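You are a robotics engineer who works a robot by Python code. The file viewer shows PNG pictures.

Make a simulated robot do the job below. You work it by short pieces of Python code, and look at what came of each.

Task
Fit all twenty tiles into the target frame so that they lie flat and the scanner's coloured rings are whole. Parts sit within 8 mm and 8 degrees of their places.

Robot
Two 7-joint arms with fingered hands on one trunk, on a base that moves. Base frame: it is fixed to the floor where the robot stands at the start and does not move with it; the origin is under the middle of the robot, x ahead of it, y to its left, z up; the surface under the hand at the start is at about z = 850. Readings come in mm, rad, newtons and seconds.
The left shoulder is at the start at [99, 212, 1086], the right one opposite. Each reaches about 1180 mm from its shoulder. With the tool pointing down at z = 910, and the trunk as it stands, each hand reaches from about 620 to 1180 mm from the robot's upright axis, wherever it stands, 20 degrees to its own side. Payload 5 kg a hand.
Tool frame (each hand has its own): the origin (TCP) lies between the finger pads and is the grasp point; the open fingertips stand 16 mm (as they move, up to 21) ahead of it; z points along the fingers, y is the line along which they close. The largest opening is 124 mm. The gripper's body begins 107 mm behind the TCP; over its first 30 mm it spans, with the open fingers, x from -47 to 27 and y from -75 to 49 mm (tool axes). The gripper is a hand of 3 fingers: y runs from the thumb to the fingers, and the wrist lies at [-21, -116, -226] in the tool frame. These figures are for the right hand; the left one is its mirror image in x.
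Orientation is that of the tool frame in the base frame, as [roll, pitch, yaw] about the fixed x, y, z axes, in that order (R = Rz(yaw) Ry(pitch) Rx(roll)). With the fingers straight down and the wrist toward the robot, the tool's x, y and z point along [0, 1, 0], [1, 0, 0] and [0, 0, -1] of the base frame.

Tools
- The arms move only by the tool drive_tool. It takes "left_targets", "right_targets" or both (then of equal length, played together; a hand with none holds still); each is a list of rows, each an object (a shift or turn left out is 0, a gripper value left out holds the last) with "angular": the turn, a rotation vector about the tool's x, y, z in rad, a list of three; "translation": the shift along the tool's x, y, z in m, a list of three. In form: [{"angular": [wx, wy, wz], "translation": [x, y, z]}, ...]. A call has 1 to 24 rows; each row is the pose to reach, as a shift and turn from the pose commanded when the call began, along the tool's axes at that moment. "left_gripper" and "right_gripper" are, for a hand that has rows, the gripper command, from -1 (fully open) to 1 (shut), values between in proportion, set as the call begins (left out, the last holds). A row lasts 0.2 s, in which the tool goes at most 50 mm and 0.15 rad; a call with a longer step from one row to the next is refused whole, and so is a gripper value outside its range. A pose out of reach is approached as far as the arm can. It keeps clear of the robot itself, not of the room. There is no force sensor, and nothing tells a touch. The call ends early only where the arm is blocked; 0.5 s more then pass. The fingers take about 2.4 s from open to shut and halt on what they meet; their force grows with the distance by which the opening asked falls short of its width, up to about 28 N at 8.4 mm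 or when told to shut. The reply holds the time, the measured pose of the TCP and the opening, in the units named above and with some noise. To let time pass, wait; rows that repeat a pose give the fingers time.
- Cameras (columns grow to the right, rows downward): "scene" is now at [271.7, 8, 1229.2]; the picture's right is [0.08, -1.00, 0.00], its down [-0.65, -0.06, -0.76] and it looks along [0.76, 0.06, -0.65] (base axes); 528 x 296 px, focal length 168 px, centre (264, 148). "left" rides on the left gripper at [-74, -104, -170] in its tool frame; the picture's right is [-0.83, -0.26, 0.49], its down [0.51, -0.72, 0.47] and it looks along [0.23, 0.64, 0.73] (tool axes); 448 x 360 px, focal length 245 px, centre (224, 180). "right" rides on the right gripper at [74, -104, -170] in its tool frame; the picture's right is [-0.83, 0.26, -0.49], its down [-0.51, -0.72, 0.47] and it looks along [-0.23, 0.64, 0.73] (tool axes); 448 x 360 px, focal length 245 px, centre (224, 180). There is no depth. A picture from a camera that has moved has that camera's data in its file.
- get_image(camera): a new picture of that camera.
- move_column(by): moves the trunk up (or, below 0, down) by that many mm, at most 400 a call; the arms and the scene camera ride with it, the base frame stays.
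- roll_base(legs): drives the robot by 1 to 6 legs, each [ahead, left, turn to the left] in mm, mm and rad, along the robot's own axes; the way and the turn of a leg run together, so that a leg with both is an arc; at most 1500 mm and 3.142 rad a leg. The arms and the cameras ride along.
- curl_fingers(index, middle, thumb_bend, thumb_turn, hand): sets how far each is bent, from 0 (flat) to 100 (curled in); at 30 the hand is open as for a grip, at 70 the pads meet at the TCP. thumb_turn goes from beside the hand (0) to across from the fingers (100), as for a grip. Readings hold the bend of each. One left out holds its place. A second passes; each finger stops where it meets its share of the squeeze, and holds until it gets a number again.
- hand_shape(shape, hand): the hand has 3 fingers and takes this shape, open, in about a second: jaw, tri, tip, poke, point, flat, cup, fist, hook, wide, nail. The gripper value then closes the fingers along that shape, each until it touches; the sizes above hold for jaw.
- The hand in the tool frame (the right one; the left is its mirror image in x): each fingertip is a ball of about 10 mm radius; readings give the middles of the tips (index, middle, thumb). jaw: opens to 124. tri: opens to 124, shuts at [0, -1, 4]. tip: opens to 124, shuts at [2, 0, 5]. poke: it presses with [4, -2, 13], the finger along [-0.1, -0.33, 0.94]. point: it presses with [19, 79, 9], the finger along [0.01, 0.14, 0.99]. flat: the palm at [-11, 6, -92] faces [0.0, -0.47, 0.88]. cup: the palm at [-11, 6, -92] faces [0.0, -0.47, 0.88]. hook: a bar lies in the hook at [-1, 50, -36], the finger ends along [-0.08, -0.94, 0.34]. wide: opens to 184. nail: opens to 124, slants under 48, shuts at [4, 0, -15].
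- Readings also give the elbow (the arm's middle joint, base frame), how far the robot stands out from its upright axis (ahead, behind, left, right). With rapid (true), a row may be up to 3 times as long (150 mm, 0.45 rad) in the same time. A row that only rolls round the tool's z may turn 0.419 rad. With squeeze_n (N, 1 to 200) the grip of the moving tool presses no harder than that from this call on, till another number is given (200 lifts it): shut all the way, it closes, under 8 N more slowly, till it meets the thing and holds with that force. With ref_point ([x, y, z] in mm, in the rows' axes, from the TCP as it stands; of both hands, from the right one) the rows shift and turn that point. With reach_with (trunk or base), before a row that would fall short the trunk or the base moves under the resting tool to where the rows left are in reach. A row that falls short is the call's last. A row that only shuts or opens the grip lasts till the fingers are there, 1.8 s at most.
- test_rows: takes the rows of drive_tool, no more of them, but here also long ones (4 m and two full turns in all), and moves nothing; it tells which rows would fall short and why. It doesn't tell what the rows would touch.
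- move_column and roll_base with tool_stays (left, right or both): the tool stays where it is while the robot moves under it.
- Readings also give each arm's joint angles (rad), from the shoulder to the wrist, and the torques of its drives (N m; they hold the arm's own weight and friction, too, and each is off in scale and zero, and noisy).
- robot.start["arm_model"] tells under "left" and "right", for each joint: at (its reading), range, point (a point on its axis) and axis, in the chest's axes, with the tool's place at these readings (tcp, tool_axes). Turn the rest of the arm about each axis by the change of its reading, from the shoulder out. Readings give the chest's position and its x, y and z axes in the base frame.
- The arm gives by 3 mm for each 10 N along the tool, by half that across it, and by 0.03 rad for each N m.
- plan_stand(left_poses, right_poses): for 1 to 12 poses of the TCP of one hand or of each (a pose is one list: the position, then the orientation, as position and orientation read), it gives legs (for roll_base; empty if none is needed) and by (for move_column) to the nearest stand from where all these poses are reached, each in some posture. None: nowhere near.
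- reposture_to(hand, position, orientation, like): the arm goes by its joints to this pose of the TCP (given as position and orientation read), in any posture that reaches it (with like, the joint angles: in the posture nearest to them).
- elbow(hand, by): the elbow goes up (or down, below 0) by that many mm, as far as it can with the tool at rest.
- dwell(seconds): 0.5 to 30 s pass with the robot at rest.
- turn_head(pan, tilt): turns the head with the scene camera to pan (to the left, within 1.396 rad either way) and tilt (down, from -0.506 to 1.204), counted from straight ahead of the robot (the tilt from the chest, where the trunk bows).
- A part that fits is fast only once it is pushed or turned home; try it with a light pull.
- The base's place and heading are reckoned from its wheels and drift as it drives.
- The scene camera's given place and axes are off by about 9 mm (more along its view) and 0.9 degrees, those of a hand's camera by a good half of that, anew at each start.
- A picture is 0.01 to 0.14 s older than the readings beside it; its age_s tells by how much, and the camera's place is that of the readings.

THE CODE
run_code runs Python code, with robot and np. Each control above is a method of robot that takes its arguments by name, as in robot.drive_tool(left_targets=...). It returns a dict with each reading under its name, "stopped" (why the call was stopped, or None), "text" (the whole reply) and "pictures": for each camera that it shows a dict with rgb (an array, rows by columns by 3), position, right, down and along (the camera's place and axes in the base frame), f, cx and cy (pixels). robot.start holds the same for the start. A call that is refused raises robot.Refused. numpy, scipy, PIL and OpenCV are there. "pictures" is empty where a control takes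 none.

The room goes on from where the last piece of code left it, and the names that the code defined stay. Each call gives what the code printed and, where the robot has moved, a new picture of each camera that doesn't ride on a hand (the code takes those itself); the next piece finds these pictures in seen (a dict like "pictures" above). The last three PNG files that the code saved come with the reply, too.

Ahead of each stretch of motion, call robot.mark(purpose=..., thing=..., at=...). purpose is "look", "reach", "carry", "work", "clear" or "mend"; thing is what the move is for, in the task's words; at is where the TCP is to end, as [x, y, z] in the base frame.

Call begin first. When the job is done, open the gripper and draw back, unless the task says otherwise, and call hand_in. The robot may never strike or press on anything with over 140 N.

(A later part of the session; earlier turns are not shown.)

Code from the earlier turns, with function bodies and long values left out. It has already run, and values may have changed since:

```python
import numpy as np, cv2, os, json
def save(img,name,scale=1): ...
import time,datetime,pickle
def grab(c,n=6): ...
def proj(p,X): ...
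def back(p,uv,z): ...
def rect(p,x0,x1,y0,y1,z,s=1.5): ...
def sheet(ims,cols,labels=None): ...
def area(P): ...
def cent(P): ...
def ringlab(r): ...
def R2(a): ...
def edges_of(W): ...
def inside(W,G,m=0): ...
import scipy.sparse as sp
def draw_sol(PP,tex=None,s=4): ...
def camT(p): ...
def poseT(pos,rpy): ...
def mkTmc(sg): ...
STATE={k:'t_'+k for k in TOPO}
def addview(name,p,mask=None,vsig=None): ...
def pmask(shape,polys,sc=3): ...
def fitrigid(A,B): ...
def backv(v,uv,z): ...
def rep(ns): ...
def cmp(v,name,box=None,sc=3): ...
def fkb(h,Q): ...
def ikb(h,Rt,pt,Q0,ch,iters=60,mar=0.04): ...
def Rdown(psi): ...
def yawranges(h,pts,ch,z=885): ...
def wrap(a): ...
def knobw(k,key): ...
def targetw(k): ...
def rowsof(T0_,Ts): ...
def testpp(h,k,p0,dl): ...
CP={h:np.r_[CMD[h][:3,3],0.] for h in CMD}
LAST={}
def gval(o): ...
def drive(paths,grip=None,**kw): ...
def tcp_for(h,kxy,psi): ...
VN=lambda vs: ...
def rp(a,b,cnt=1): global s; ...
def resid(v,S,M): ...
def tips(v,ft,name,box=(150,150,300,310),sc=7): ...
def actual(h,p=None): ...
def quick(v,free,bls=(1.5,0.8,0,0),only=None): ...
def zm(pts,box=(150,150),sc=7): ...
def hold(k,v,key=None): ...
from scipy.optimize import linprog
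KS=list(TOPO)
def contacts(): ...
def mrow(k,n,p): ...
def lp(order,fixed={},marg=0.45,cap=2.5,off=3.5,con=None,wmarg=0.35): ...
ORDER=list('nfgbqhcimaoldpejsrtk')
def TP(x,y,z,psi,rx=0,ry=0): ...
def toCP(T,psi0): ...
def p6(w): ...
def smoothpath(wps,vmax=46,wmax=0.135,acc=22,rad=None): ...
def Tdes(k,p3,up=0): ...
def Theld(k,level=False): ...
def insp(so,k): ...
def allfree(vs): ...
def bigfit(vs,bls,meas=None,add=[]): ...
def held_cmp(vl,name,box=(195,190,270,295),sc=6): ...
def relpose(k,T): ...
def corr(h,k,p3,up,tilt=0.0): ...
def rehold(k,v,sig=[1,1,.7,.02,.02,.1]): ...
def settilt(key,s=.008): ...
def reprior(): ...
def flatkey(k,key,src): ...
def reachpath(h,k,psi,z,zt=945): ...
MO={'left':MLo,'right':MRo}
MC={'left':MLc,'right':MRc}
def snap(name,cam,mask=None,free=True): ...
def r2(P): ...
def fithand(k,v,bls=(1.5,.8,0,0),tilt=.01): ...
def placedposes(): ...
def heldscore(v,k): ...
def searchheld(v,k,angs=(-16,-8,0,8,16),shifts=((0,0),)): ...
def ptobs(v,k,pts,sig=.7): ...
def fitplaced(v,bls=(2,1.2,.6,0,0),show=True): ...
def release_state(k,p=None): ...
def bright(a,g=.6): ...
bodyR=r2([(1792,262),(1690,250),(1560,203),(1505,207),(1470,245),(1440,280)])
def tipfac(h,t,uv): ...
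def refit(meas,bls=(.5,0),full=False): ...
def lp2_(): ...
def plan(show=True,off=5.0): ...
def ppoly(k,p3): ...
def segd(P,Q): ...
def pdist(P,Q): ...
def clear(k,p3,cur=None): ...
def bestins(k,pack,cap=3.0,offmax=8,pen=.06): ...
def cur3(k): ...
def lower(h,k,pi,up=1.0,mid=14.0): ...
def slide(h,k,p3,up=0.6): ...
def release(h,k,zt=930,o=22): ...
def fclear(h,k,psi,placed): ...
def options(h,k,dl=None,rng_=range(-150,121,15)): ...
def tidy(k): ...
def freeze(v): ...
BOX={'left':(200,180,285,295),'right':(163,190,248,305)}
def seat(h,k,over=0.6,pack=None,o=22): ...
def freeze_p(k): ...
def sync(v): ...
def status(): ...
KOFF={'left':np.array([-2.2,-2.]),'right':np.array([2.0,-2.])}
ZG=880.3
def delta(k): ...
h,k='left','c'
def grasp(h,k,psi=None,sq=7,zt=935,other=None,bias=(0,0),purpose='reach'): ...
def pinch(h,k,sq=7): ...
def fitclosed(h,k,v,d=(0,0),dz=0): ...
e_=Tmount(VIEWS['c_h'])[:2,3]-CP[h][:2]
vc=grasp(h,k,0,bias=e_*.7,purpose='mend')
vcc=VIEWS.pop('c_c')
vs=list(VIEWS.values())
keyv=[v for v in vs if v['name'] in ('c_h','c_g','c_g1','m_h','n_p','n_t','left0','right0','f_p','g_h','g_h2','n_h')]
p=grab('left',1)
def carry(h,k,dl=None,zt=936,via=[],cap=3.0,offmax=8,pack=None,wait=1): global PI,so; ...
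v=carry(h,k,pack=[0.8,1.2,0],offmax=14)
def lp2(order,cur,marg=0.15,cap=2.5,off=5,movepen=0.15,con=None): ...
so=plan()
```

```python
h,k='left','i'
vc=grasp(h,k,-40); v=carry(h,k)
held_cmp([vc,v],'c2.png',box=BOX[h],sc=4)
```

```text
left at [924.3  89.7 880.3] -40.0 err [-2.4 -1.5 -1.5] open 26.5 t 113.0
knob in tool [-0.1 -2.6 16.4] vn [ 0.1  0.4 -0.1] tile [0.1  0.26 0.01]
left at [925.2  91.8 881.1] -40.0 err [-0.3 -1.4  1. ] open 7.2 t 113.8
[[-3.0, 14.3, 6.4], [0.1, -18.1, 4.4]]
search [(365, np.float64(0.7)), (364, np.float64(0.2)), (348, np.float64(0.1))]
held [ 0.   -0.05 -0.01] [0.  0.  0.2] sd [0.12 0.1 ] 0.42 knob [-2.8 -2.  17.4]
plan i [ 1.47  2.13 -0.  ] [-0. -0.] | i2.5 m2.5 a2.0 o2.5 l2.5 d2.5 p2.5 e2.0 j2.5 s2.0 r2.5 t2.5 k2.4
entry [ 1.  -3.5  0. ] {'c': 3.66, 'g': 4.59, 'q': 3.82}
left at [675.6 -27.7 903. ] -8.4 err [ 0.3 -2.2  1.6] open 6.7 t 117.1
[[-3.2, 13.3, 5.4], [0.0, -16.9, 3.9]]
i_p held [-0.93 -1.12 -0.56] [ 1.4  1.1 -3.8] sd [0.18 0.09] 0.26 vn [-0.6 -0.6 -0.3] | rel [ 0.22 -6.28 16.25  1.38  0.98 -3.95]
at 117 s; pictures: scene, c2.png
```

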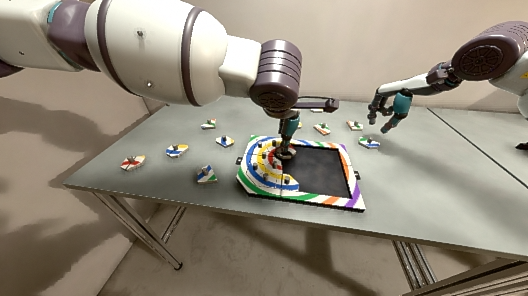

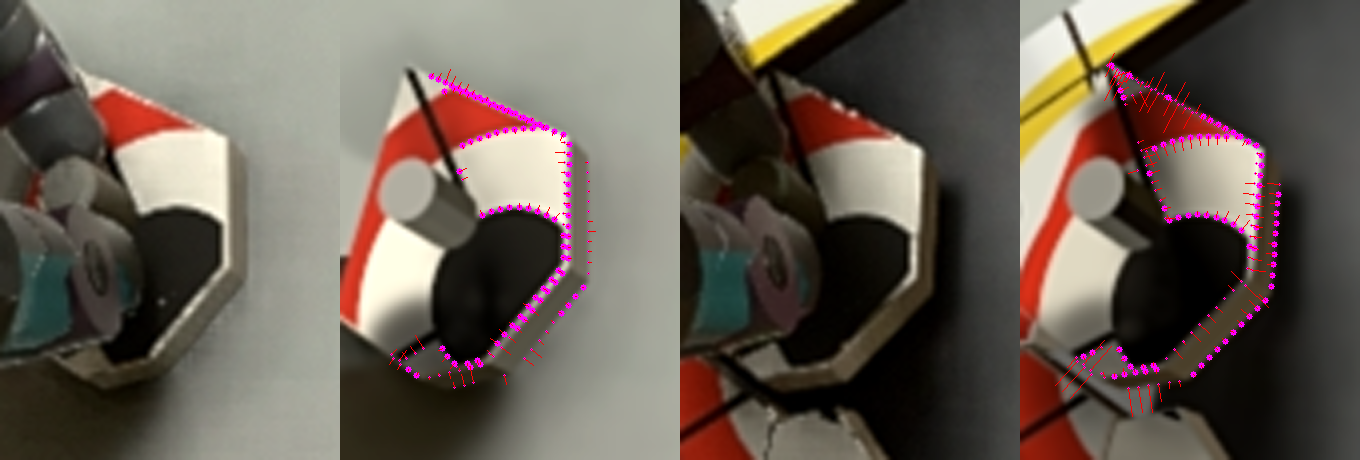

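```python
print('knob',ap(Theld(k),np.r_[knob(k),0]))
seat(h,k,over=.3)
refit([VIEWS[n] for n in ('c_p','c_t','i_g','i_p','i_t')],(0,0)); sync(VIEWS['i_t']); status(); print(vert('B2'),vert('V3'))
options('left','a',rng_=range(-10,61,10))
```

```text
knob [-4.051 -2.963 17.983]
left at [676.4 -24.8 887.7] -4.5 err [-0.3 -1.3  2.6] open 6.9 t 118.1
i_q held [-1.02 -1.74 -0.47] [ 0.6  0.8 -3.3] sd [0.2  0.09] 0.21 vn [ 1.3 -0.7  0.2] | rel [ 0.91 -2.66  1.67  0.53  0.74  0.18]
clear {'c': 3.05, 'g': 3.9, 'q': 3.56}
left at [677.4 -19.8 886.7] -4.6 err [ 0.5 -1.3  0.9] open 6.9 t 119.0
i_r held [-0.99 -2.33 -0.33] [ 0.3  0.8 -3.1] sd [0.19 0.09] 0.24 vn [0.1 0.2 0.6] | rel [1.65 1.18 1.03 0.16 0.62 0.47]
left at [677.4 -19.8 930. ] -4.6 err [-0.5 -2.  -0.4] open 20.6 t 121.9
i_t vn [ 1.  -0.1  0.5] f -0.1 0.7 1.2 (sd0.5); c 0.5 1.9 1.2 (sd0.6); h -0.6 1.7 0.2 (sd0.1); n -1.0 0.5 0.3 (sd0.1); g -0.3 0.6 1.2 (sd0.1); i 2.3 0.5 -0.6 (sd0.1); q -0.7 1.5 0.5 (sd0.1)
0.264 calL [0.8 3.1 3.7] calR [-1.5 -4.4  0.1] zt [852.7] pF [650.638 -30.152  -0.069] gap [0.38 1.06] fh [16.7  5.3] th [10.9]
f(0.2,0.9,1.5) c(0.6,2.0,1.1) h(-0.6,1.8,0.2) b(0.5,1.5,-0.1) n(-1.0,0.6,0.2) g(-0.3,0.6,1.2) i(2.2,0.5,-0.8) q(-0.8,1.6,0.5)
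[75.53  -2.289] [64.925  0.262]
a left turn -143: -10>-153(39) 0>-143(35) 10>-133(31) 20>-123(27) 30>-113(24) 40>-103(22) 50>-93(21) 60>-83(21)
at 122 s; pictures: scene, v.png
```

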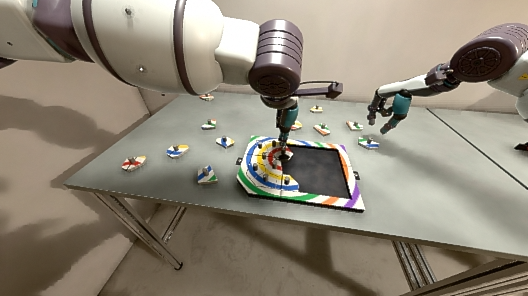

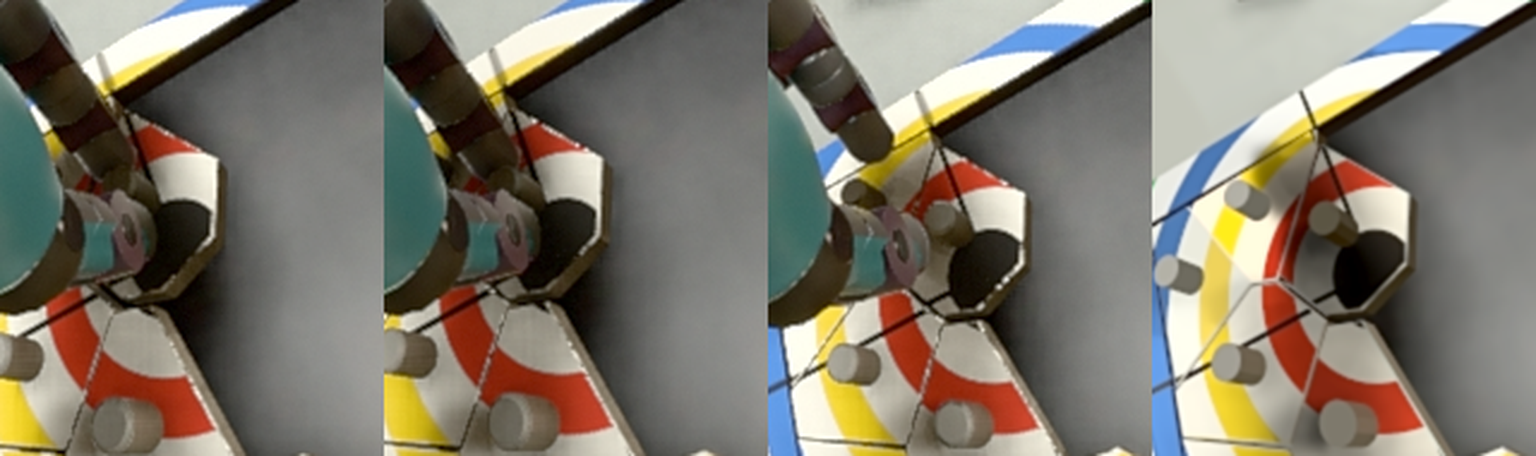

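```python
KOFF={'left':np.array([-1.8,-1.2]),'right':np.array([1.8,-1.2])}
def heldprior(h,k,key,sig=(.45,.8,.35,.012,.05,.08)):
    ref=BASE['h_'+k]@T6(X['h_'+k]); A=Tz(KOFF[h][0],KOFF[h][1],4.3,0)
    def fn():
        D=inv(A)@BASE[key]@T6(X[key])@inv(ref)@A; return np.r_[D[:3,3],cv2.Rodrigues(D[:3,:3])[0].ravel()]/sig
    return fn,[key]
def fithand(k,v,bls=(1.5,.8,0,0),views=()):
    n=v['name']; h=v['cam']; quick(v,['vn_'+n],(2,1),only=[j for j in STATE if j!=k]); key=rehold(k,v,[5,5,3,.2,.2,.3]); ex=heldprior(h,k,key)
    pl=[s_ for j,s_ in STATE.items() if s_[0]=='p' and j in v['obs']]
    sv={p_:PR[p_] for p_ in pl}
    for p_ in pl: PR[p_]=(X[p_].copy(),np.array([.4,.4,.02,.0005,.0005,.012]))
    for bl in bls: measure(v,bl); ba([v],['vn_'+n,key]+pl,2,extra=[ex])
    e,sd=ba([v],[key],1,cov=True,extra=[ex]); PR.update(sv); d=ex[0]()*np.array((.45,.8,.35,.012,.05,.08))
    print(n,'in hand',d[:3].round(1),np.degrees(d[3:]).round(1),'sd',sd[key][:2].round(2),np.degrees(sd[key][3:]).round(1),'vn',X['vn_'+n][:3].round(1),'| rel',relpose(k,Tobj(k,key)).round(2))
def lower(h,k,pi,up=1.0,mid=14.5,tilt=.7):
    g1=corr(h,k,pi,mid,tilt); g2=corr(h,k,pi,up,tilt)
    robot.mark(purpose='carry',thing='tile '+k,at=g2[:3].tolist())
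    p1=smoothpath([CP[h],g1],acc=(40,40)); p=np.r_[p1,smoothpath([g1,g2],acc=(6,5))]
    drive({h:p}); v=snap(k+'_q',h,MC[h]); fithand(k,v); print('clear',clear(k,cur3(k))); return v
def pinch(h,k,sq=7):
    v=snap(k+'_g',h,MO[h]); v['w']=.5; quick(v,['vn_'+k+'_g'],(2,1.2,.6,0))
    setp('t_tmp',X[STATE[k]].copy(),[3,3,.1]); v['inst'][k]='t_tmp'; quick(v,['t_tmp'],(.6,0),only=[k]); o=ap(inv(Tmount(v)),knobw(k,'t_tmp')); v['inst'][k]=STATE[k]
    d=o[:2]-KOFF[h]; print('knob in tool',o.round(1),'vn',X['vn_'+k+'_g'][:3].round(1),'tile',(X['t_tmp']-X[STATE[k]]).round(2)); assert np.abs(d).max()<5
    d=d*.85; g=CP[h].copy(); g[:2]+=Rdown(g[3])[:2,:2]@d; g[2]-=np.clip(o[2]-17.0,-1.5,1.5) if abs(o[2]-17.0)>.8 else 0
    dz=g[2]-CP[h][2]
    if abs(d[0])>2.2: drive({h:g[None]})
    r=drive({h:np.array([g]*6)},{h:1},squeeze_n=sq); print(r[h+'_fingertips'][::2])
    vc=snap(k+'_c',h,MC[h]); fitclosed(h,k,vc,d,dz); return vc
carry.__defaults__=(None,936,[],3.0,8,None,0)
pl=reachpath('left','a',np.radians(45),930,zt=938)
MC['right']=pmask((360,448),[bodyR+zm([(790,0),(700,90),(600,230),(555,350),(490,440),(470,520),(440,600),(432,690),(455,780),(500,820),(640,860),(700,930),(800,985),(900,975)])+r2([(1615,500),(1760,720),(1792,720)])])
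h,k='right','m'
xy=tcp_for(h,knobw(k,'t_m'),CP[h][3]); robot.mark(purpose='reach',thing='tile m',at=[xy[0],xy[1],ZG])
pr_=smoothpath([CP[h],[*xy,908,CP[h][3]],[*xy,ZG,CP[h][3]]],acc=(20,9),rad=[(20,12)]); pr_=np.r_[np.repeat(CP[h][None],len(pl)-len(pr_),0),pr_]
drive({'left':pl,h:pr_},{'left':gval(28)})
va=snap('a_h','left',MO['left'])
vc=pinch(h,k)
tips(vc,LAST['right_fingertips'],'v.png',sc=7)
```

```text
left at [1081.9  369.1  930. ] 45.0 err [-0.2  1.4  0.5] open 25.2 t 125.6
right at [ 766.9 -325.3  880.3] 20.0 err [ 0.1  1.4 -0.4] open 28.2 t 125.6
knob in tool [ 1.5 -1.3 16.7] vn [-0.5  0.2  0.1] tile [0.13 0.01 0.01]
right at [ 767.  -325.5  880.3] 20.0 err [ 0.   1.6 -0.4] open 8.4 t 127.8
[[3.5, 14.9, 5.0], [0.0, -15.4, 3.8]]
search [(219, np.float64(-0.3)), (205, np.float64(-1.1)), (176, np.float64(-3.2))]
held [-1.91 -1.04  0.  ] [-0.   0.   0.1] sd [0.17 0.16] 0.53 knob [ 1.   0.7 16.7]
at 128 s; pictures: scene, v.png
```

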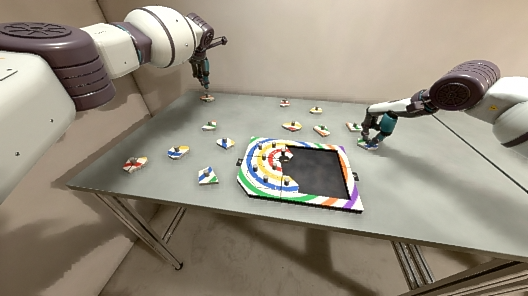

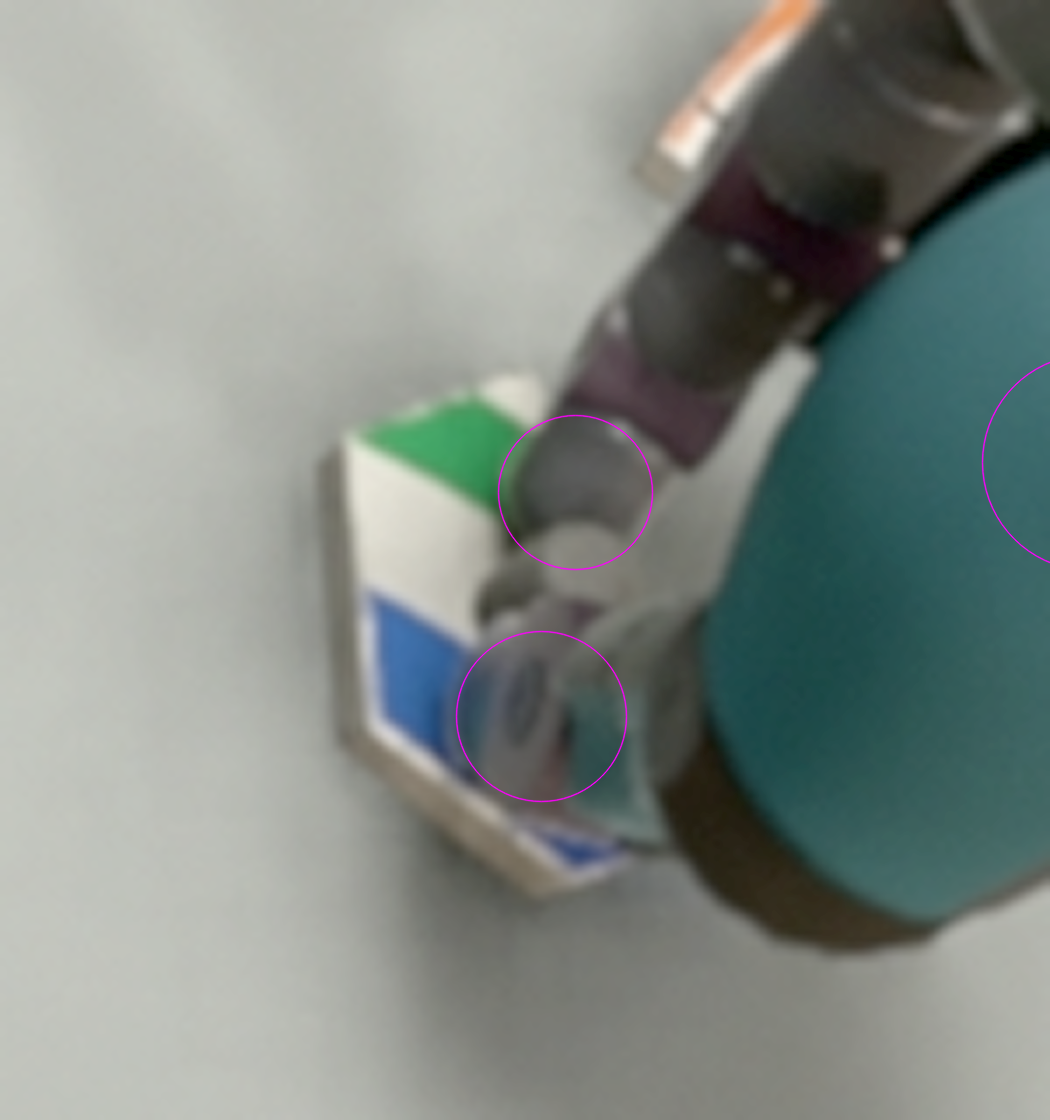

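```python
MC['right']=pmask((360,448),[bodyR+zm([(815,0),(685,200),(595,310),(545,400),(505,460),(495,560),(468,590),(468,640),(438,690),(443,762),(520,825),(620,852),(680,862),(770,950),(880,968)])+r2([(1615,500),(1760,720),(1792,720)])])
vc['mask']=MC['right']; quick(vc,['h_m'],(.5,0,0),only=['m']); print(X['h_m'])
v=carry(h,k); print(LAST['right_elbow'],LAST['right_joint angles'])
held_cmp([vc,v],'c2.png',box=BOX[h],sc=4); save(v['rgb'].astype(np.uint8),'v.png',1.5)
```

```text
[-1.878 -0.972  0.004 -0.     0.    -0.001]
plan m [-0.91  1.84 -0.  ] [-0. -0.] | m2.5 a2.1 o2.5 l2.5 d2.5 p2.5 e2.1 j2.5 s2.1 r2.5 t2.5 k2.5
entry [ 2.7 -1.6  0. ] {'F': 3.73, 'h': 3.79}
right at [ 551.1 -101.7  902.6] -136.6 err [ 1.1  0.8 -0.9] open 8.3 t 133.9
[[3.5, 14.9, 5.0], [0.0, -15.4, 3.8]]
m_p in hand [ 0.3 -0.   0.1] [-0.7 -0.1 -1.4] sd [0.19 0.12] [0.7 0.7 0.4] vn [-1.9 -2.2 -0.2] | rel [ 2.32 -0.43 16.8  -0.56  0.57  1.38]
[500.0, -408.0, 1261.0] [2.646, 0.492, -2.004, 1.984, -0.925, 1.778, 0.576]
at 134 s; pictures: scene, c2.png, v.png
```

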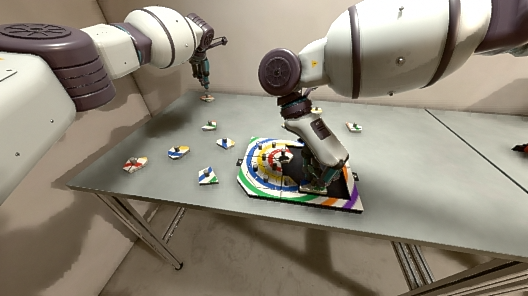

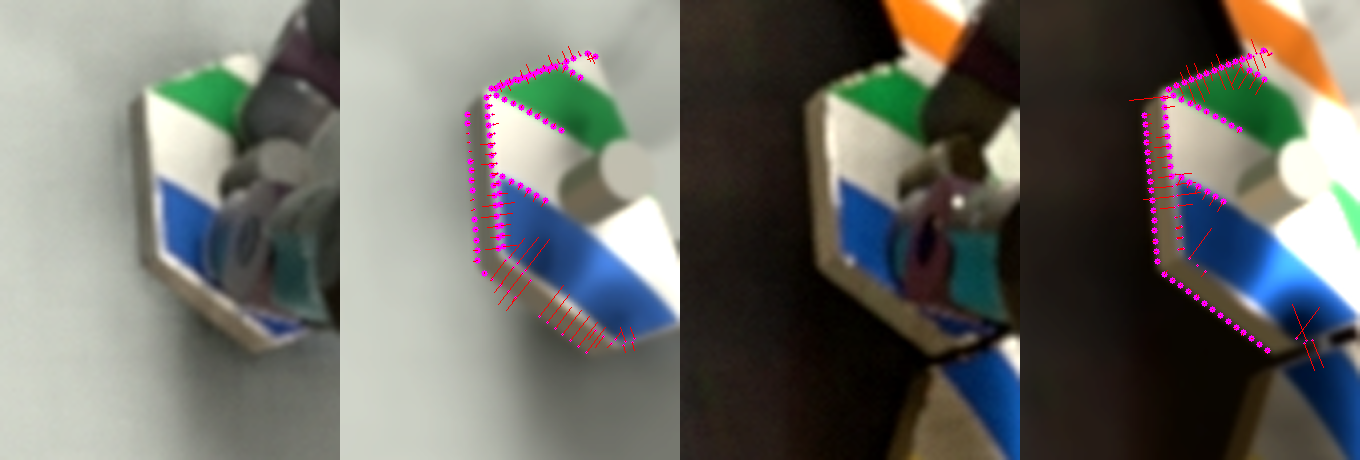

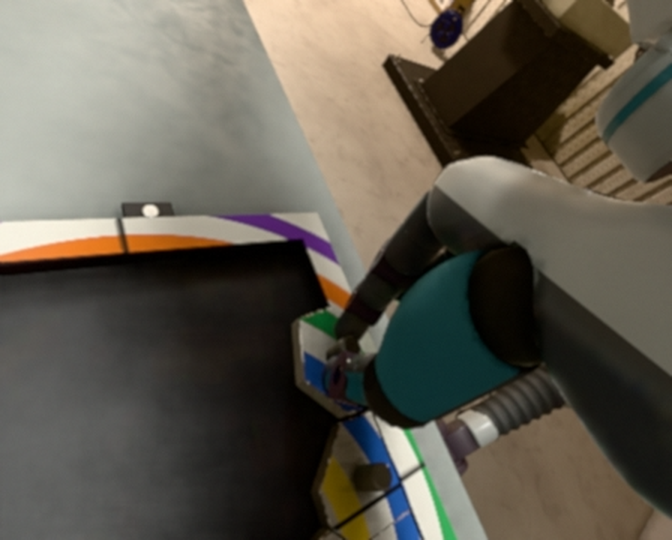

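```python
seat(h,k,over=.3)
quick(va,['vn_a_h'],(1.5,.6))
refit([VIEWS[n] for n in ('m_g','m_p','m_t','a_h')],(0,0)); sync(VIEWS['m_t']); status()
print([ (n,X['vn_'+n][:3].round(1).tolist()) for n in ('m_g','m_p','m_t','a_h')])
options('right','l',rng_=range(-170,-109,10)); options('right','l',dl=delta('l')-2*np.pi,rng_=range(0,51,10))
```

```text
right at [ 551.3 -103.   886.8] -138.0 err [ 1.4  1.7 -0.4] open 8.1 t 135.1
m_q in hand [0.6 0.2 0. ] [-0.8  0.2 -1.3] sd [0.24 0.14] [0.7 0.8 0.4] vn [-1.2 -2.8 -0.6] | rel [ 2.72 -1.29  1.32 -0.2   0.01 -0.18]
clear {'F': 3.68, 'h': 3.73}
right at [547.7 -99.4 886.1] -137.8 err [ 1.1  0.5 -0.5] open 8.1 t 135.9
m_r in hand [ 0.2 -0.1 -0. ] [-1.   2.1 -2.6] sd [0.27 0.14] [0.7 0.8 0.4] vn [-1.4 -1.   0.9] | rel [-0.96  1.5   0.59 -1.77 -1.34  1.13]
right at [547.7 -99.4 930. ] -137.8 err [ 1.2  2.3 -1.8] open 21.2 t 138.6
m_t vn [-2.  -2.4 -0.4] m -1.0 1.4 0.1 (sd0.1); h -1.2 3.1 -0.7 (sd0.2); b 0.1 2.2 -1.2 (sd0.5); q -0.6 2.6 -0.2 (sd0.7)
0.27 calL [1.1 3.  3.5] calR [-0.9 -3.8 -0.1] zt [852.7] pF [650.487 -30.681  -0.069] gap [0.37 1.06] fh [16.8  5.4] th [10.9]
f(0.2,0.9,1.5) c(0.6,2.0,1.1) m(-0.8,1.2,-0.2) h(-1.1,2.3,-0.2) b(-0.2,1.8,-0.8) n(-1.0,0.6,0.2) g(-0.3,0.6,1.2) i(2.2,0.5,-0.8) q(-0.9,2.6,-0.3)
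[('m_g', [-0.4, 0.3, 0.1]), ('m_p', [-0.9, -1.3, -0.1]), ('m_t', [-1.0, -1.6, -0.5]), ('a_h', [-0.1, 0.3, -0.8])]
l right turn 172: -170>2(1) -160>12(5) -150>22(9) -140>32(14) -130>42?(17) -120>52?(19) -110>62?(22)
l right turn -188: 0>-188(-2) 10>-178(1) 20>-168(5) 50>-138(17)
at 139 s; pictures: scene, v.png
```

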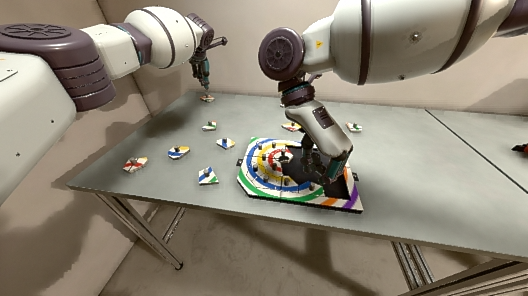

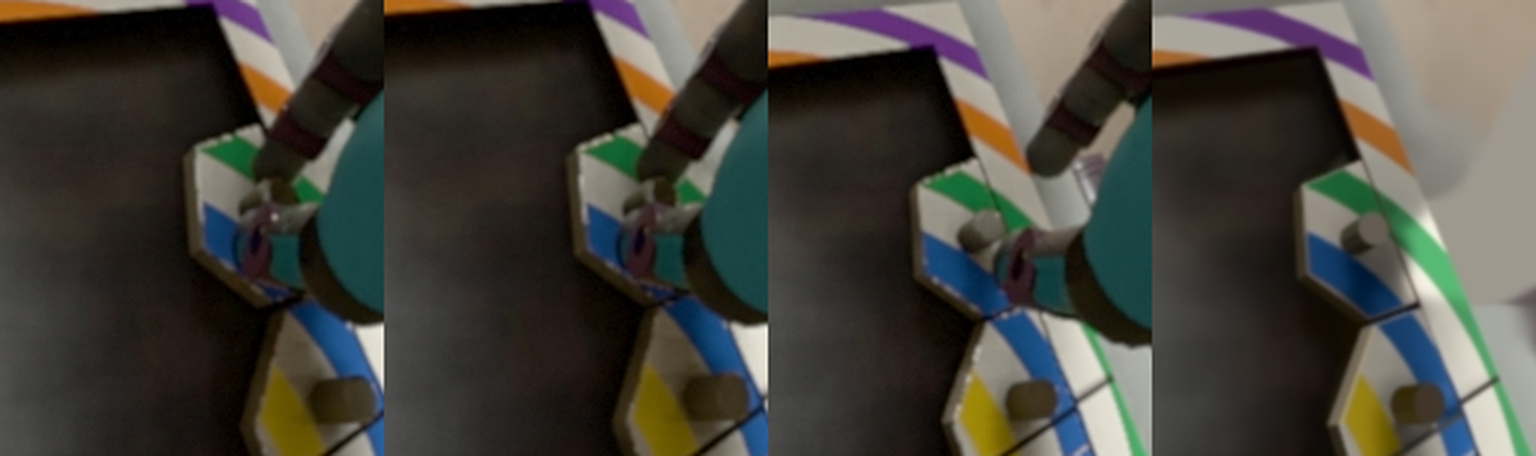

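```python
def swap(h,k,h2,k2,psi2,z2=932,bias=(0,0)):
    """h2 leaves for a hover over k2 while h goes down on k"""
    p2=reachpath(h2,k2,np.radians(psi2),z2,zt=938); psi=CP[h][3]
    xy=tcp_for(h,knobw(k,STATE[k]),psi)-np.array(bias); robot.mark(purpose='reach',thing='tile '+k,at=[xy[0],xy[1],ZG])
    p=smoothpath([CP[h],[*xy,908,psi],[*xy,ZG,psi]],acc=(20,9),rad=[(20,12)]); p=np.r_[np.repeat(CP[h][None],max(len(p2)-len(p),0),0),p]
    drive({h2:p2,h:p},{h2:gval(28)})
    v2=snap(k2+'_h',h2,MO[h2]); quick(v2,['vn_'+k2+'_h'],(2,1.2,.6,0))
    return pinch(h,k)
h,k='left','a'
vc=swap(h,k,'right','l',-145); print(LAST['right_elbow'])
v=carry(h,k); print(LAST['left_elbow'],LAST['left_joint angles'])
held_cmp([vc,v],'c2.png',box=BOX[h],sc=4)
```

```text
right at [ 873.5 -312.7  932. ] -145.0 err [ 2.9  1.4 -0.5] open 25.7 t 141.6
left at [1081.9  368.7  880.3] 45.0 err [0.8 0.3 0.4] open 24.8 t 141.6
knob in tool [-1.7 -1.4 16.5] vn [-0.7 -0.5 -0.1] tile [ 0.12  0.2  -0.01]
left at [1081.7  368.6  880.3] 45.0 err [-0.2  0.4  0. ] open 7.9 t 143.7
[[-2.4, 12.7, 6.2], [0.1, -15.7, 2.0]]
search [(115, np.float64(-1.4)), (113, np.float64(-1.5)), (113, np.float64(-1.5))]
held [-0.43 -0.55 -0.  ] [-0.  -0.  -1.4] sd [0.27 0.23] 0.68 knob [-2.2 -0.8 16.5]
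[537.5, -354.1, 1217.5]
plan a [-0.91 -0.91 -0.  ] [-0. -0.] | a2.5 o2.5 l2.5 d2.5 p2.5 e2.2 j2.5 s2.2 r2.5 t2.5 k2.2
entry [ 1.8  0.6 -0. ] {'F': 1.62, 'm': 1.63}
left at [ 553.9 -165.8  902.5] -96.9 err [ 0.9 -0.6  1.2] open 7.8 t 149.6
[[-2.4, 12.7, 6.2], [-1.0, -16.8, 2.8]]
a_p in hand [-0.4  0.1  0.2] [ 0.6  1.1 -2.1] sd [0.1  0.18] [0.4 0.7 0.2] vn [ 0.6  0.  -0.7] | rel [ 2.14 -0.97 16.71  0.7  -0.95  2.23]
[542.3, 386.6, 1118.1] [2.251, 0.449, -1.546, 1.997, 1.737, -0.956, -0.169]
at 150 s; pictures: scene, c2.png
```

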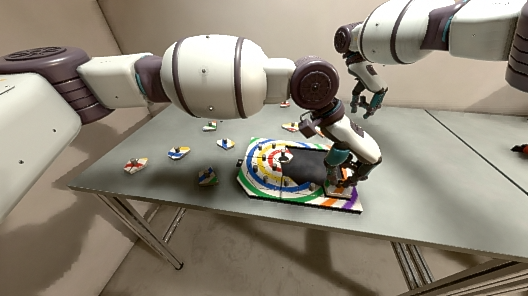

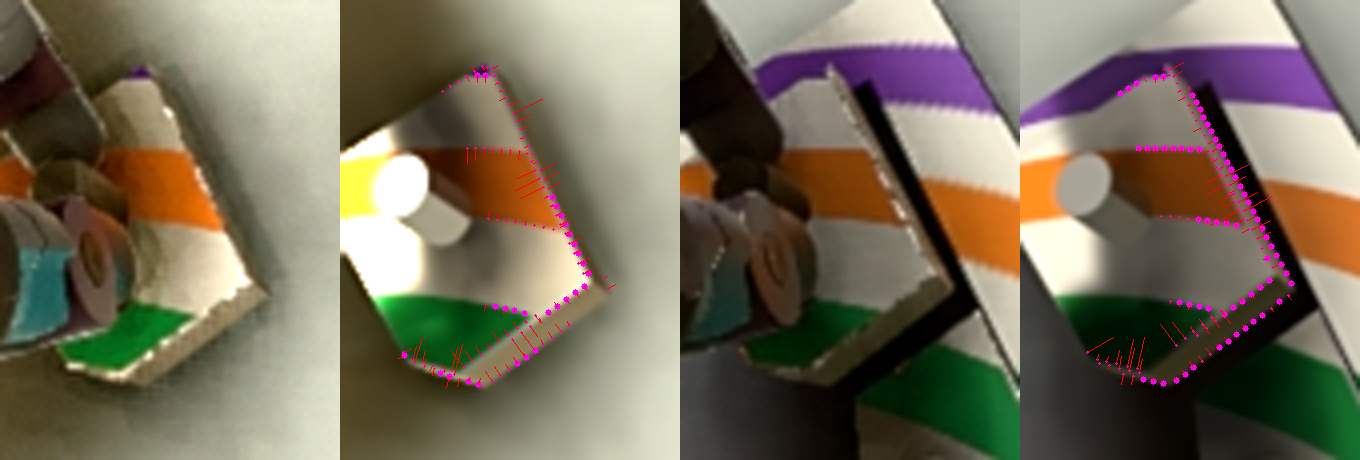

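```python
def align(h,k,pi,up=14.3,tilt=.7,nm='_a'):
    g=corr(h,k,pi,up,tilt); robot.mark(purpose='carry',thing='tile '+k,at=g[:3].tolist())
    drive({h:smoothpath([CP[h],g],acc=(8,4))}); v=snap(k+nm,h,MC[h]); fithand(k,v); VIEWS.pop(k+nm); print('clear',clear(k,cur3(k))); return v
PI=np.array([3.0,0.55,0]); print(clear(k,PI))
v=align(h,k,PI)
held_cmp([v],'c2.png',box=(200,170,310,310),sc=5)
```

```text
{'F': 1.61, 'm': 1.67}
left at [ 555.2 -164.4  900. ] -99.1 err [-0.7  0.2  0.9] open 7.8 t 150.7
a_a in hand [-0.2  0.2  0.2] [ 0.9  0.9 -2.1] sd [0.11 0.18] [0.4 0.7 0.2] vn [ 1.2 -0.9  0.4] | rel [ 1.81 -0.01 14.17  0.34 -0.14 -0.14]
clear {'F': 0.97, 'm': 1.99}
at 151 s; pictures: scene, c2.png
```

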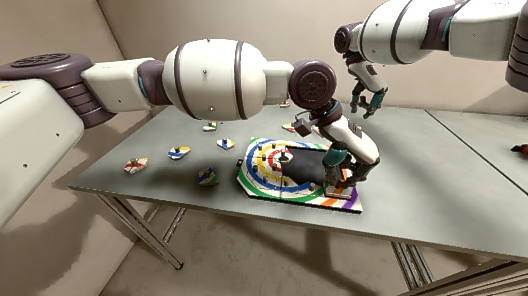

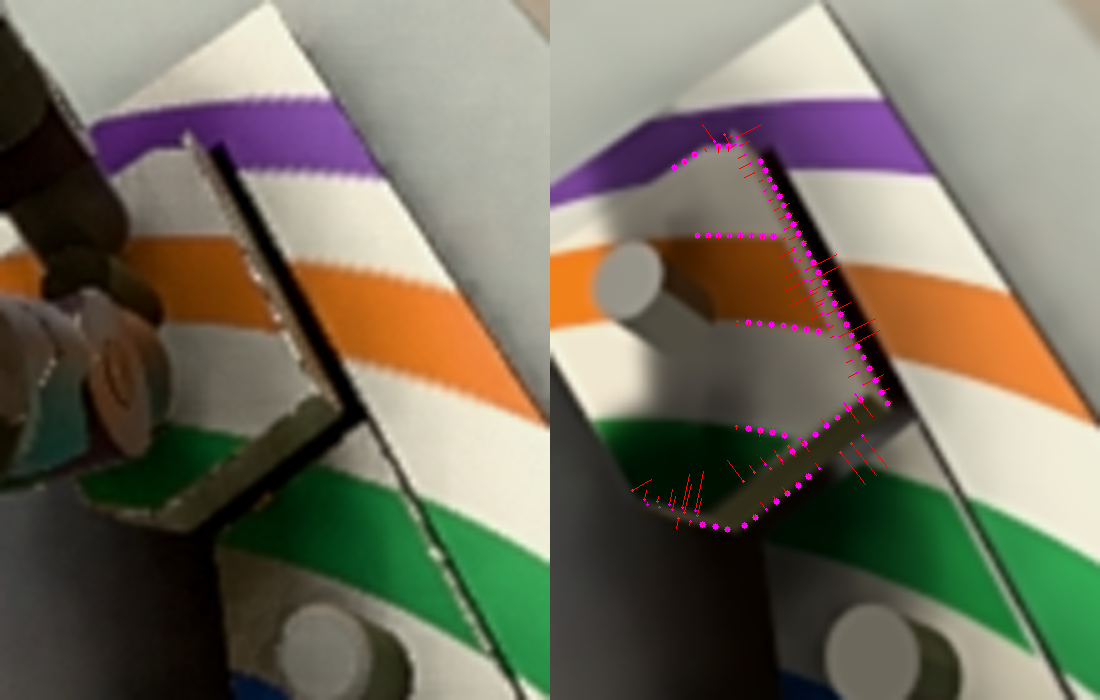

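```python
def lower(h,k,pi,up=1.0,mid=14.0,tilt=.7):
    z=relpose(k,Tobj(k,STATE[k]))[2]; g1=corr(h,k,pi,min(mid,z),tilt); g2=corr(h,k,pi,up,tilt)
    robot.mark(purpose='carry',thing='tile '+k,at=g2[:3].tolist())
    p1=smoothpath([CP[h],g1],acc=(40,40)); p=np.r_[p1,smoothpath([g1,g2],acc=(4,5))]
    drive({h:p}); v=snap(k+'_q',h,MC[h]); fithand(k,v); print('clear',clear(k,cur3(k))); return v
PI=np.array([2.6,0.55,0]); seat(h,k,over=.3)
options('left','o',rng_=range(-30,76,15))
```

```text
left at [ 556.  -163.9  886.8] -99.0 err [ 0.9  0.2 -0.2] open 7.8 t 152.0
a_q in hand [-0.4  0.1  0.2] [ 0.9  0.9 -2.2] sd [0.11 0.23] [0.4 0.9 0.3] vn [0.9 0.3 0.8] | rel [ 4.53  0.69  0.27  0.39 -0.18 -0.09]
clear {'F': 1.7, 'm': 1.58}
left at [ 550.2 -165.2  887.1] -98.9 err [ 1.1 -0.2  0.6] open 7.8 t 152.8
a_r in hand [-0.2 -0.   0.2] [ 0.9  3.8 -2.7] sd [0.12 0.25] [0.5 1.3 0.2] vn [ 0.1  0.9 -0. ] | rel [-0.23 -1.    1.13  0.19 -2.99  0.47]
left at [ 550.2 -165.2  930. ] -98.9 err [ 0.9 -0.3 -0.8] open 22.9 t 155.5
a_t vn [ 1.   0.5 -0.4] a -0.1 -1.2 0.1 (sd0.1); m -0.3 1.0 0.1 (sd0.1); h -0.3 2.3 0.3 (sd0.6)
o left turn -98: -30>-128(15) -15>-113(21) 0>-98(26) 15>-83(29) 30>-68(25) 45>-53(20) 60>-38(13) 75>-23(7)
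at 156 s; pictures: scene, v.png
```

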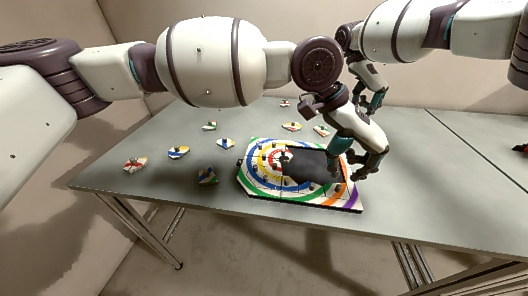

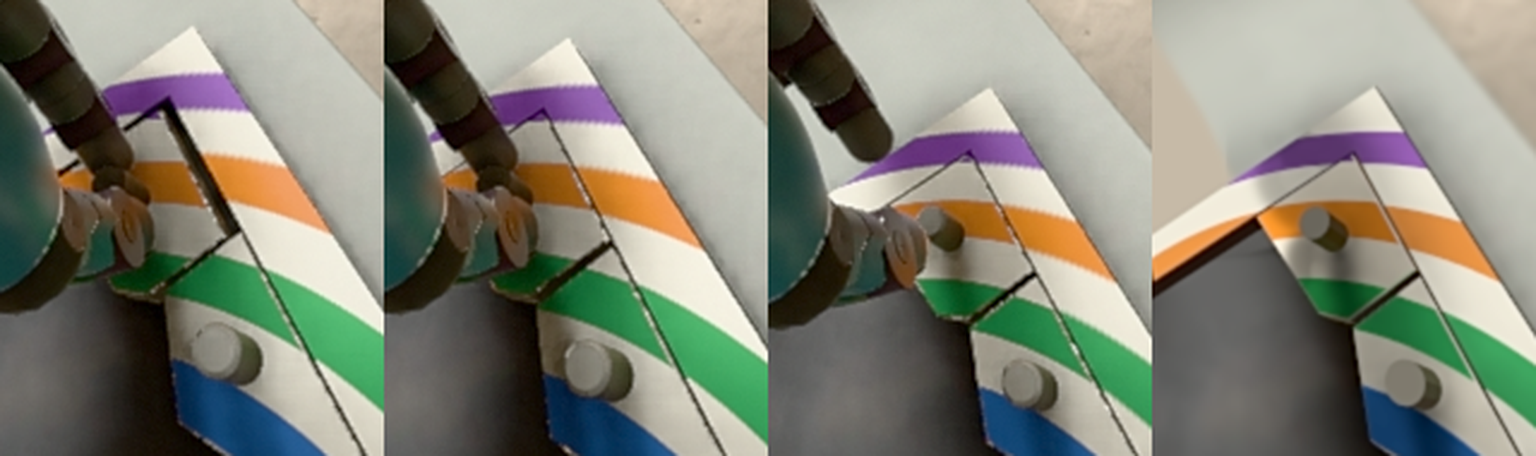

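```python
refit([VIEWS[n] for n in ('a_g','a_p','a_t','l_h')],(0,0)); sync(VIEWS['a_t']); status()
h,k='left','o'
vc=grasp(h,k,15); v=carry(h,k)
held_cmp([vc,v],'c2.png',box=BOX[h],sc=4)
```

```text
0.274 calL [0.9 3.  3.6] calR [-0.9 -3.8 -0.1] zt [852.7] pF [650.463 -30.526  -0.069] gap [0.37 1.06] fh [16.8  5.4] th [10.9]
f(0.2,0.9,1.5) c(0.6,2.0,1.1) a(-0.2,-1.2,0.1) m(-0.3,1.0,0.1) h(-0.3,2.3,0.3) b(-0.2,1.8,-0.8) n(-1.0,0.6,0.2) g(-0.3,0.6,1.2) i(2.2,0.5,-0.8) q(-0.9,2.6,-0.3)
left at [826.3 265.3 880.3] 15.0 err [-0.8 -0.7  1. ] open 27.9 t 159.9
knob in tool [-1.4 -0.5 16. ] vn [1.5 0.5 0.5] tile [0.12 0.04 0.  ]
left at [826.8 265.7 881.3] 15.0 err [-1.8 -0.1  1. ] open 8.8 t 161.6
[[-1.8, 15.8, 5.3], [0.7, -14.3, 3.7]]
search [(219, np.float64(-4.5)), (201, np.float64(-4.5)), (182, np.float64(-4.6))]
held [ 0.51 -2.65 -0.  ] [ 0.  -0.  -4.6] sd [0.14 0.17] 0.41 knob [-2.   1.3 17. ]
plan o [-1.6  -0.48 -0.  ] [-0. -0.] | o2.5 l2.5 d2.5 p2.5 e2.2 j2.5 s2.2 r2.5 t2.5 k2.2
entry [ 2.2  2.8 -0. ] {'F': 3.85, 'a': 3.75}
left at [ 599.4 -157.   902.9] -78.8 err [ 0.7  0.5 -0.4] open 7.8 t 165.8
[[-1.8, 15.8, 5.3], [-0.5, -13.5, 4.2]]
o_p in hand [-0.7 -0.   0.3] [ 0.8  0.4 -0.7] sd [0.13 0.16] [0.5 0.6 0.2] vn [-0.8 -1.1  0.2] | rel [ 1.6   2.09 16.11  0.75 -0.2   0.73]
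at 166 s; pictures: scene, c2.png
```

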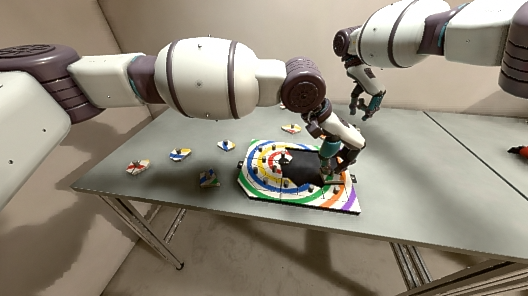

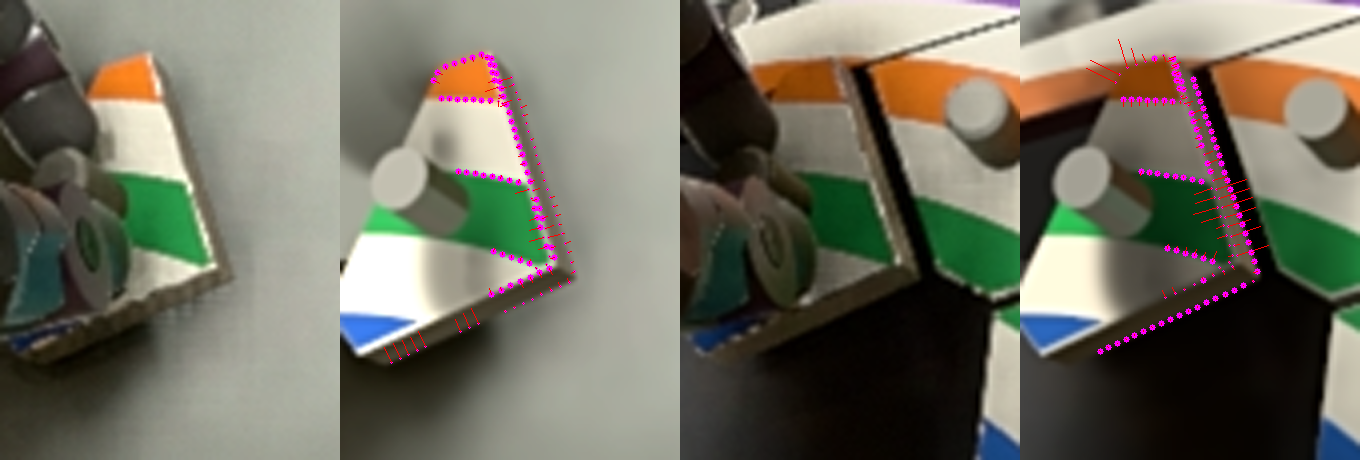

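```python
seat(h,k,over=.3,pack=[-1.0,-0.7,0])
options('left','d',rng_=range(-45,31,15)); options('left','p',rng_=range(-150,-59,15))
```

```text
left at [ 600.1 -156.2  887.8] -79.5 err [ 0.6 -1.1  2.1] open 7.8 t 167.1
o_q in hand [-0.9 -0.2  0.3] [ 0.8  0.7 -1.1] sd [0.18 0.21] [0.4 1.1 0.3] vn [ 0.2  0.  -0.7] | rel [ 2.14  2.19  1.68  0.29 -0.56  0.59]
clear {'F': 3.13, 'a': 3.54}
left at [ 596.5 -159.1  886.7] -80.1 err [1.4 0.5 1.8] open 7.8 t 167.9
o_r in hand [-0.5 -0.1  0.2] [ 0.4 -0.6 -0.9] sd [0.23 0.25] [0.5 1.5 0.3] vn [ 0.2  0.3 -0.7] | rel [-0.44 -0.34  1.1  -0.46  0.48 -0.07]
left at [ 596.5 -159.1  930. ] -80.1 err [-0.2  0.4  1.3] open 19.8 t 170.6
o_t vn [-0.9  0.5  0.4] o -0.1 -1.1 -0.1 (sd0.1); a -0.3 -1.1 0.0 (sd0.1); m -0.3 1.0 0.1 (sd0.1); h -0.3 1.4 -0.7 (sd1.0)
d left turn 17: -45>-28(9) -30>-13(15) -15>2(15) 0>17(16) 15>32(17) 30>47(13)
p left turn 130: -150>-20(4) -135>-5(4) -120>10(7) -105>25(12) -90>40(16) -75>55(10) -60>70(4)
at 171 s; pictures: scene, v.png
```

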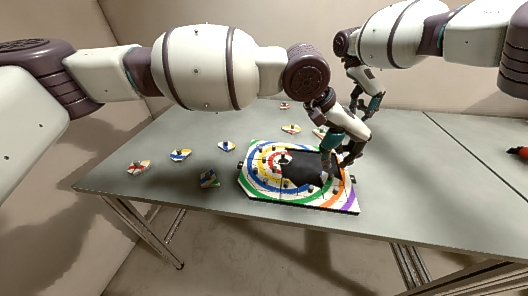

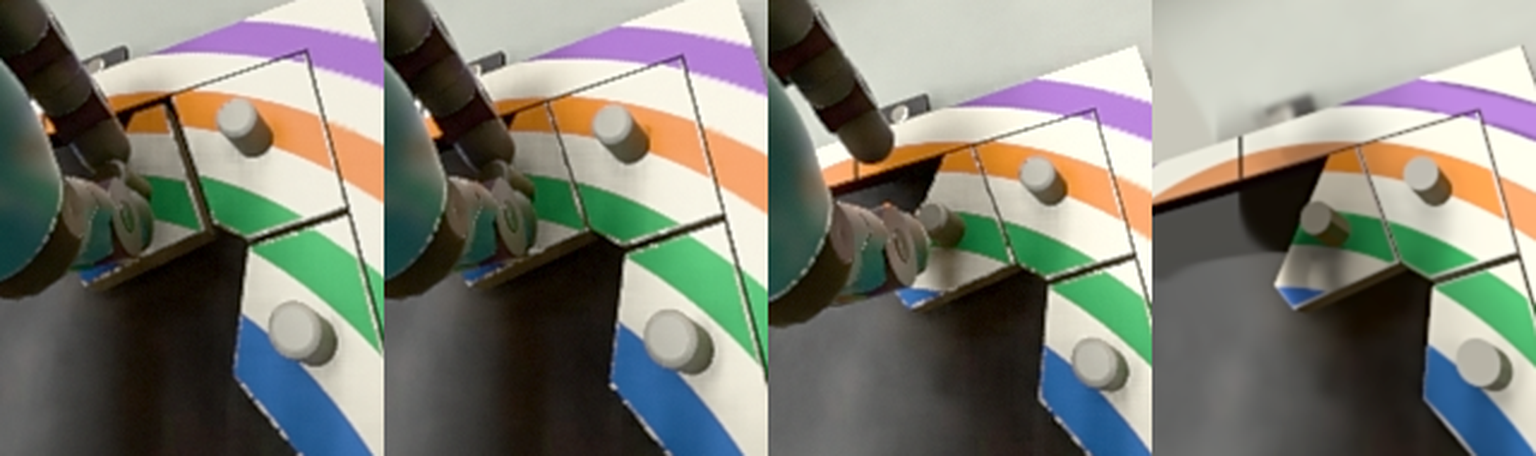

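```python
refit([VIEWS[n] for n in ('o_g','o_p','o_t')],(0,0)); sync(VIEWS['o_t']); X['p_h'][:]=[-.4,2.0,0,0,0,0]; status()
_contacts=contacts
def contacts():
    return [(a,b,n,p,(0.55 if n[0]<-.9 else 1.0) if b=='F' else g) for a,b,n,p,g in _contacts()]
con=contacts(); cur=placedposes(); done=[j for j in ORDER if j in cur]
def evalo(rest): return lp2(done+rest,cur,marg=.3,off=6,con=con)
rng=np.random.default_rng(3); seen_={}
for trial in range(4):
    rest=['l']+list(rng.permutation(list('dpejsrtk'))) if trial else list('ldpejsrtk'); fc=evalo(rest)[0]; t0=time.time()
    while time.time()-t0<14:
        c2=rest.copy(); i,j=rng.integers(1,9,2); c2.insert(j,c2.pop(i)); key=''.join(c2)
        if key not in seen_: seen_[key]=evalo(c2)[0]
        if seen_[key]<fc+0.15: rest,fc=c2,seen_[key]
for key in sorted(seen_,key=seen_.get)[:14]+['ldpejsrtk']:
    f_,s_,sl=evalo(list(key)); print(key,round(f_,1),' '.join(f"{j}{s_[j]['cl']:.1f}" for j in key[1:]),round(sl,2))
```

```text
0.276 calL [1.  3.  3.6] calR [-0.9 -3.8 -0.1] zt [852.7] pF [650.534 -30.516  -0.069] gap [0.37 1.05] fh [16.8  5.4] th [10.9]
f(0.2,0.9,1.5) c(0.6,2.0,1.1) o(0.0,-1.2,-0.1) a(-0.4,-1.1,0.0) m(-0.4,1.0,0.1) h(-0.4,2.0,0.0) b(-0.2,1.8,-0.8) n(-1.0,0.6,0.2) g(-0.3,0.6,1.2) i(2.2,0.5,-0.8) q(-0.9,2.6,-0.3)
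lpjedsrtk -58.5 p2.5 j2.5 e2.5 d1.8 s1.8 r2.2 t2.4 k1.8 0.0
ljpedsrtk -58.5 j2.5 p2.5 e2.5 d1.8 s1.8 r2.2 t2.4 k1.8 0.0
lpedjsrtk -58.5 p2.5 e2.5 d1.8 j2.5 s1.8 r2.2 t2.4 k1.8 0.0
lpejdsrtk -58.5 p2.5 e2.5 j2.5 d1.8 s1.8 r2.2 t2.4 k1.8 0.0
lpkjetrsd -58.2 p2.5 k1.8 j2.5 e2.5 t2.1 r1.8 s1.8 d1.8 0.0
lpkjtresd -58.2 p2.5 k1.8 j2.5 t2.1 r1.8 e2.5 s1.8 d1.8 0.0
ljpktresd -58.2 j2.5 p2.5 k1.8 t2.1 r1.8 e2.5 s1.8 d1.8 0.0
ljpketrsd -58.2 j2.5 p2.5 k1.8 e2.5 t2.1 r1.8 s1.8 d1.8 0.0
ljkpetrsd -58.2 j2.5 k1.8 p2.5 e2.5 t2.1 r1.8 s1.8 d1.8 0.0
lkjptersd -58.2 k1.8 j2.5 p2.5 t2.1 e2.5 r1.8 s1.8 d1.8 0.0
lkjpetrsd -58.2 k1.8 j2.5 p2.5 e2.5 t2.1 r1.8 s1.8 d1.8 0.0
ljkptersd -58.2 j2.5 k1.8 p2.5 t2.1 e2.5 r1.8 s1.8 d1.8 0.0
lpjktersd -58.2 p2.5 j2.5 k1.8 t2.1 e2.5 r1.8 s1.8 d1.8 0.0
lpjketrsd -58.2 p2.5 j2.5 k1.8 e2.5 t2.1 r1.8 s1.8 d1.8 0.0
ldpejsrtk -57.8 d2.5 p2.5 e1.7 j2.5 s1.7 r2.3 t2.5 k1.7 0.0
at 171 s; pictures: none, as the robot has not moved
```

```python
def lp3(order,cur,marg=0.3,cap=3.0,off=10,con=None):
    N=len(KS); ix={k:i for i,k in enumerate(KS)}; pos={k:i for i,k in enumerate(order)}; nv=7*N+1; A=[];B=[]
    def row(items,b):
        r=np.zeros(nv)
        for i,c in items: r[i:i+np.size(c)]+=c
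        A.append(r);B.append(b)
    for a,b,n,p,g in con:
        it=[(3*ix[a],mrow(a,n,p))]+([(3*ix[b],-mrow(b,n,p))] if b!='F' else []); row(it,g-marg)
        late=a if (b=='F' or pos[a]>pos[b]) else b
        if late not in cur: row(it+[(3*N+2*ix[late],n if late==a else -n),(5*N+ix[late],1)],g)
    for k in KS:
        i=ix[k]
        if k not in cur:
            row([(7*N,1),(5*N+i,-1)],0); row([(6*N+i,1),(5*N+i,-1)],0)
    bd=[(-5,5),(-5,5),(-.3,.3)]*N+[(-off,off)]*(2*N)+[(None,cap)]*N+[(None,2.2)]*N+[(None,cap)]
    c=np.zeros(nv); c[5*N:6*N]=-.5; c[6*N:7*N]=-2; c[7*N]=-4
    o=linprog(c,sp.csr_matrix(np.array(A)),B,bounds=bd,method='highs'); return o.fun,{k:o.x[5*N+ix[k]] for k in order if k not in cur}
seen_={}
for trial in range(5):
    rest=list(rng.permutation(list('ldpejsrtk'))); fc=0; t0=time.time()
    while time.time()-t0<12:
        c2=rest.copy(); i,j=rng.integers(0,9,2); c2.insert(j,c2.pop(i)); key=''.join(c2)
        if key not in seen_: seen_[key]=lp3(done+c2,cur,con=con)[0]
        if seen_[key]<fc+0.1: rest,fc=c2,seen_[key]
shown=set()
for key in sorted(seen_,key=seen_.get)[:150]+['lpedjsrtk','kltjprsed','kltjpersd','kljtpersd','lkjpetrsd']:
    if (round(seen_.get(key,0),1),key[-1]) in shown and key in seen_: continue
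    shown.add((round(seen_.get(key,0),1),key[-1])); f_,s_=lp3(done+list(key),cur,con=con); print(key,round(f_,1),' '.join(f"{j}{s_[j]:.1f}" for j in key))
```

```text
pljedsrtk -120.7 p3.0 l3.0 j3.0 e3.0 d1.9 s1.8 r2.2 t2.8 k1.8
pjedsrltk -120.6 p3.0 j3.0 e3.0 d1.9 s1.8 r3.0 l2.2 t2.4 k1.8
jplktersd -120.2 j3.0 p3.0 l3.0 k2.2 t2.3 e3.0 r1.7 s1.9 d1.8
lkpterjsd -120.1 l3.0 k1.9 p3.0 t3.0 e3.0 r2.4 j1.7 s2.1 d1.8
pjeldkstr -120.0 p3.0 j3.0 e3.0 l3.0 d1.9 k1.9 s1.9 t2.2 r1.9
kltjprsed -114.9 k3.0 l1.4 t3.0 j1.9 p3.0 r1.9 s2.2 e1.6 d1.8
kltjpersd -116.7 k3.0 l1.6 t3.0 j1.9 p3.0 e3.0 r1.6 s1.7 d1.7
kljtpersd -116.9 k3.0 l1.6 j3.0 t1.9 p3.0 e3.0 r1.6 s1.7 d1.8
at 171 s; pictures: none, as the robot has not moved
```

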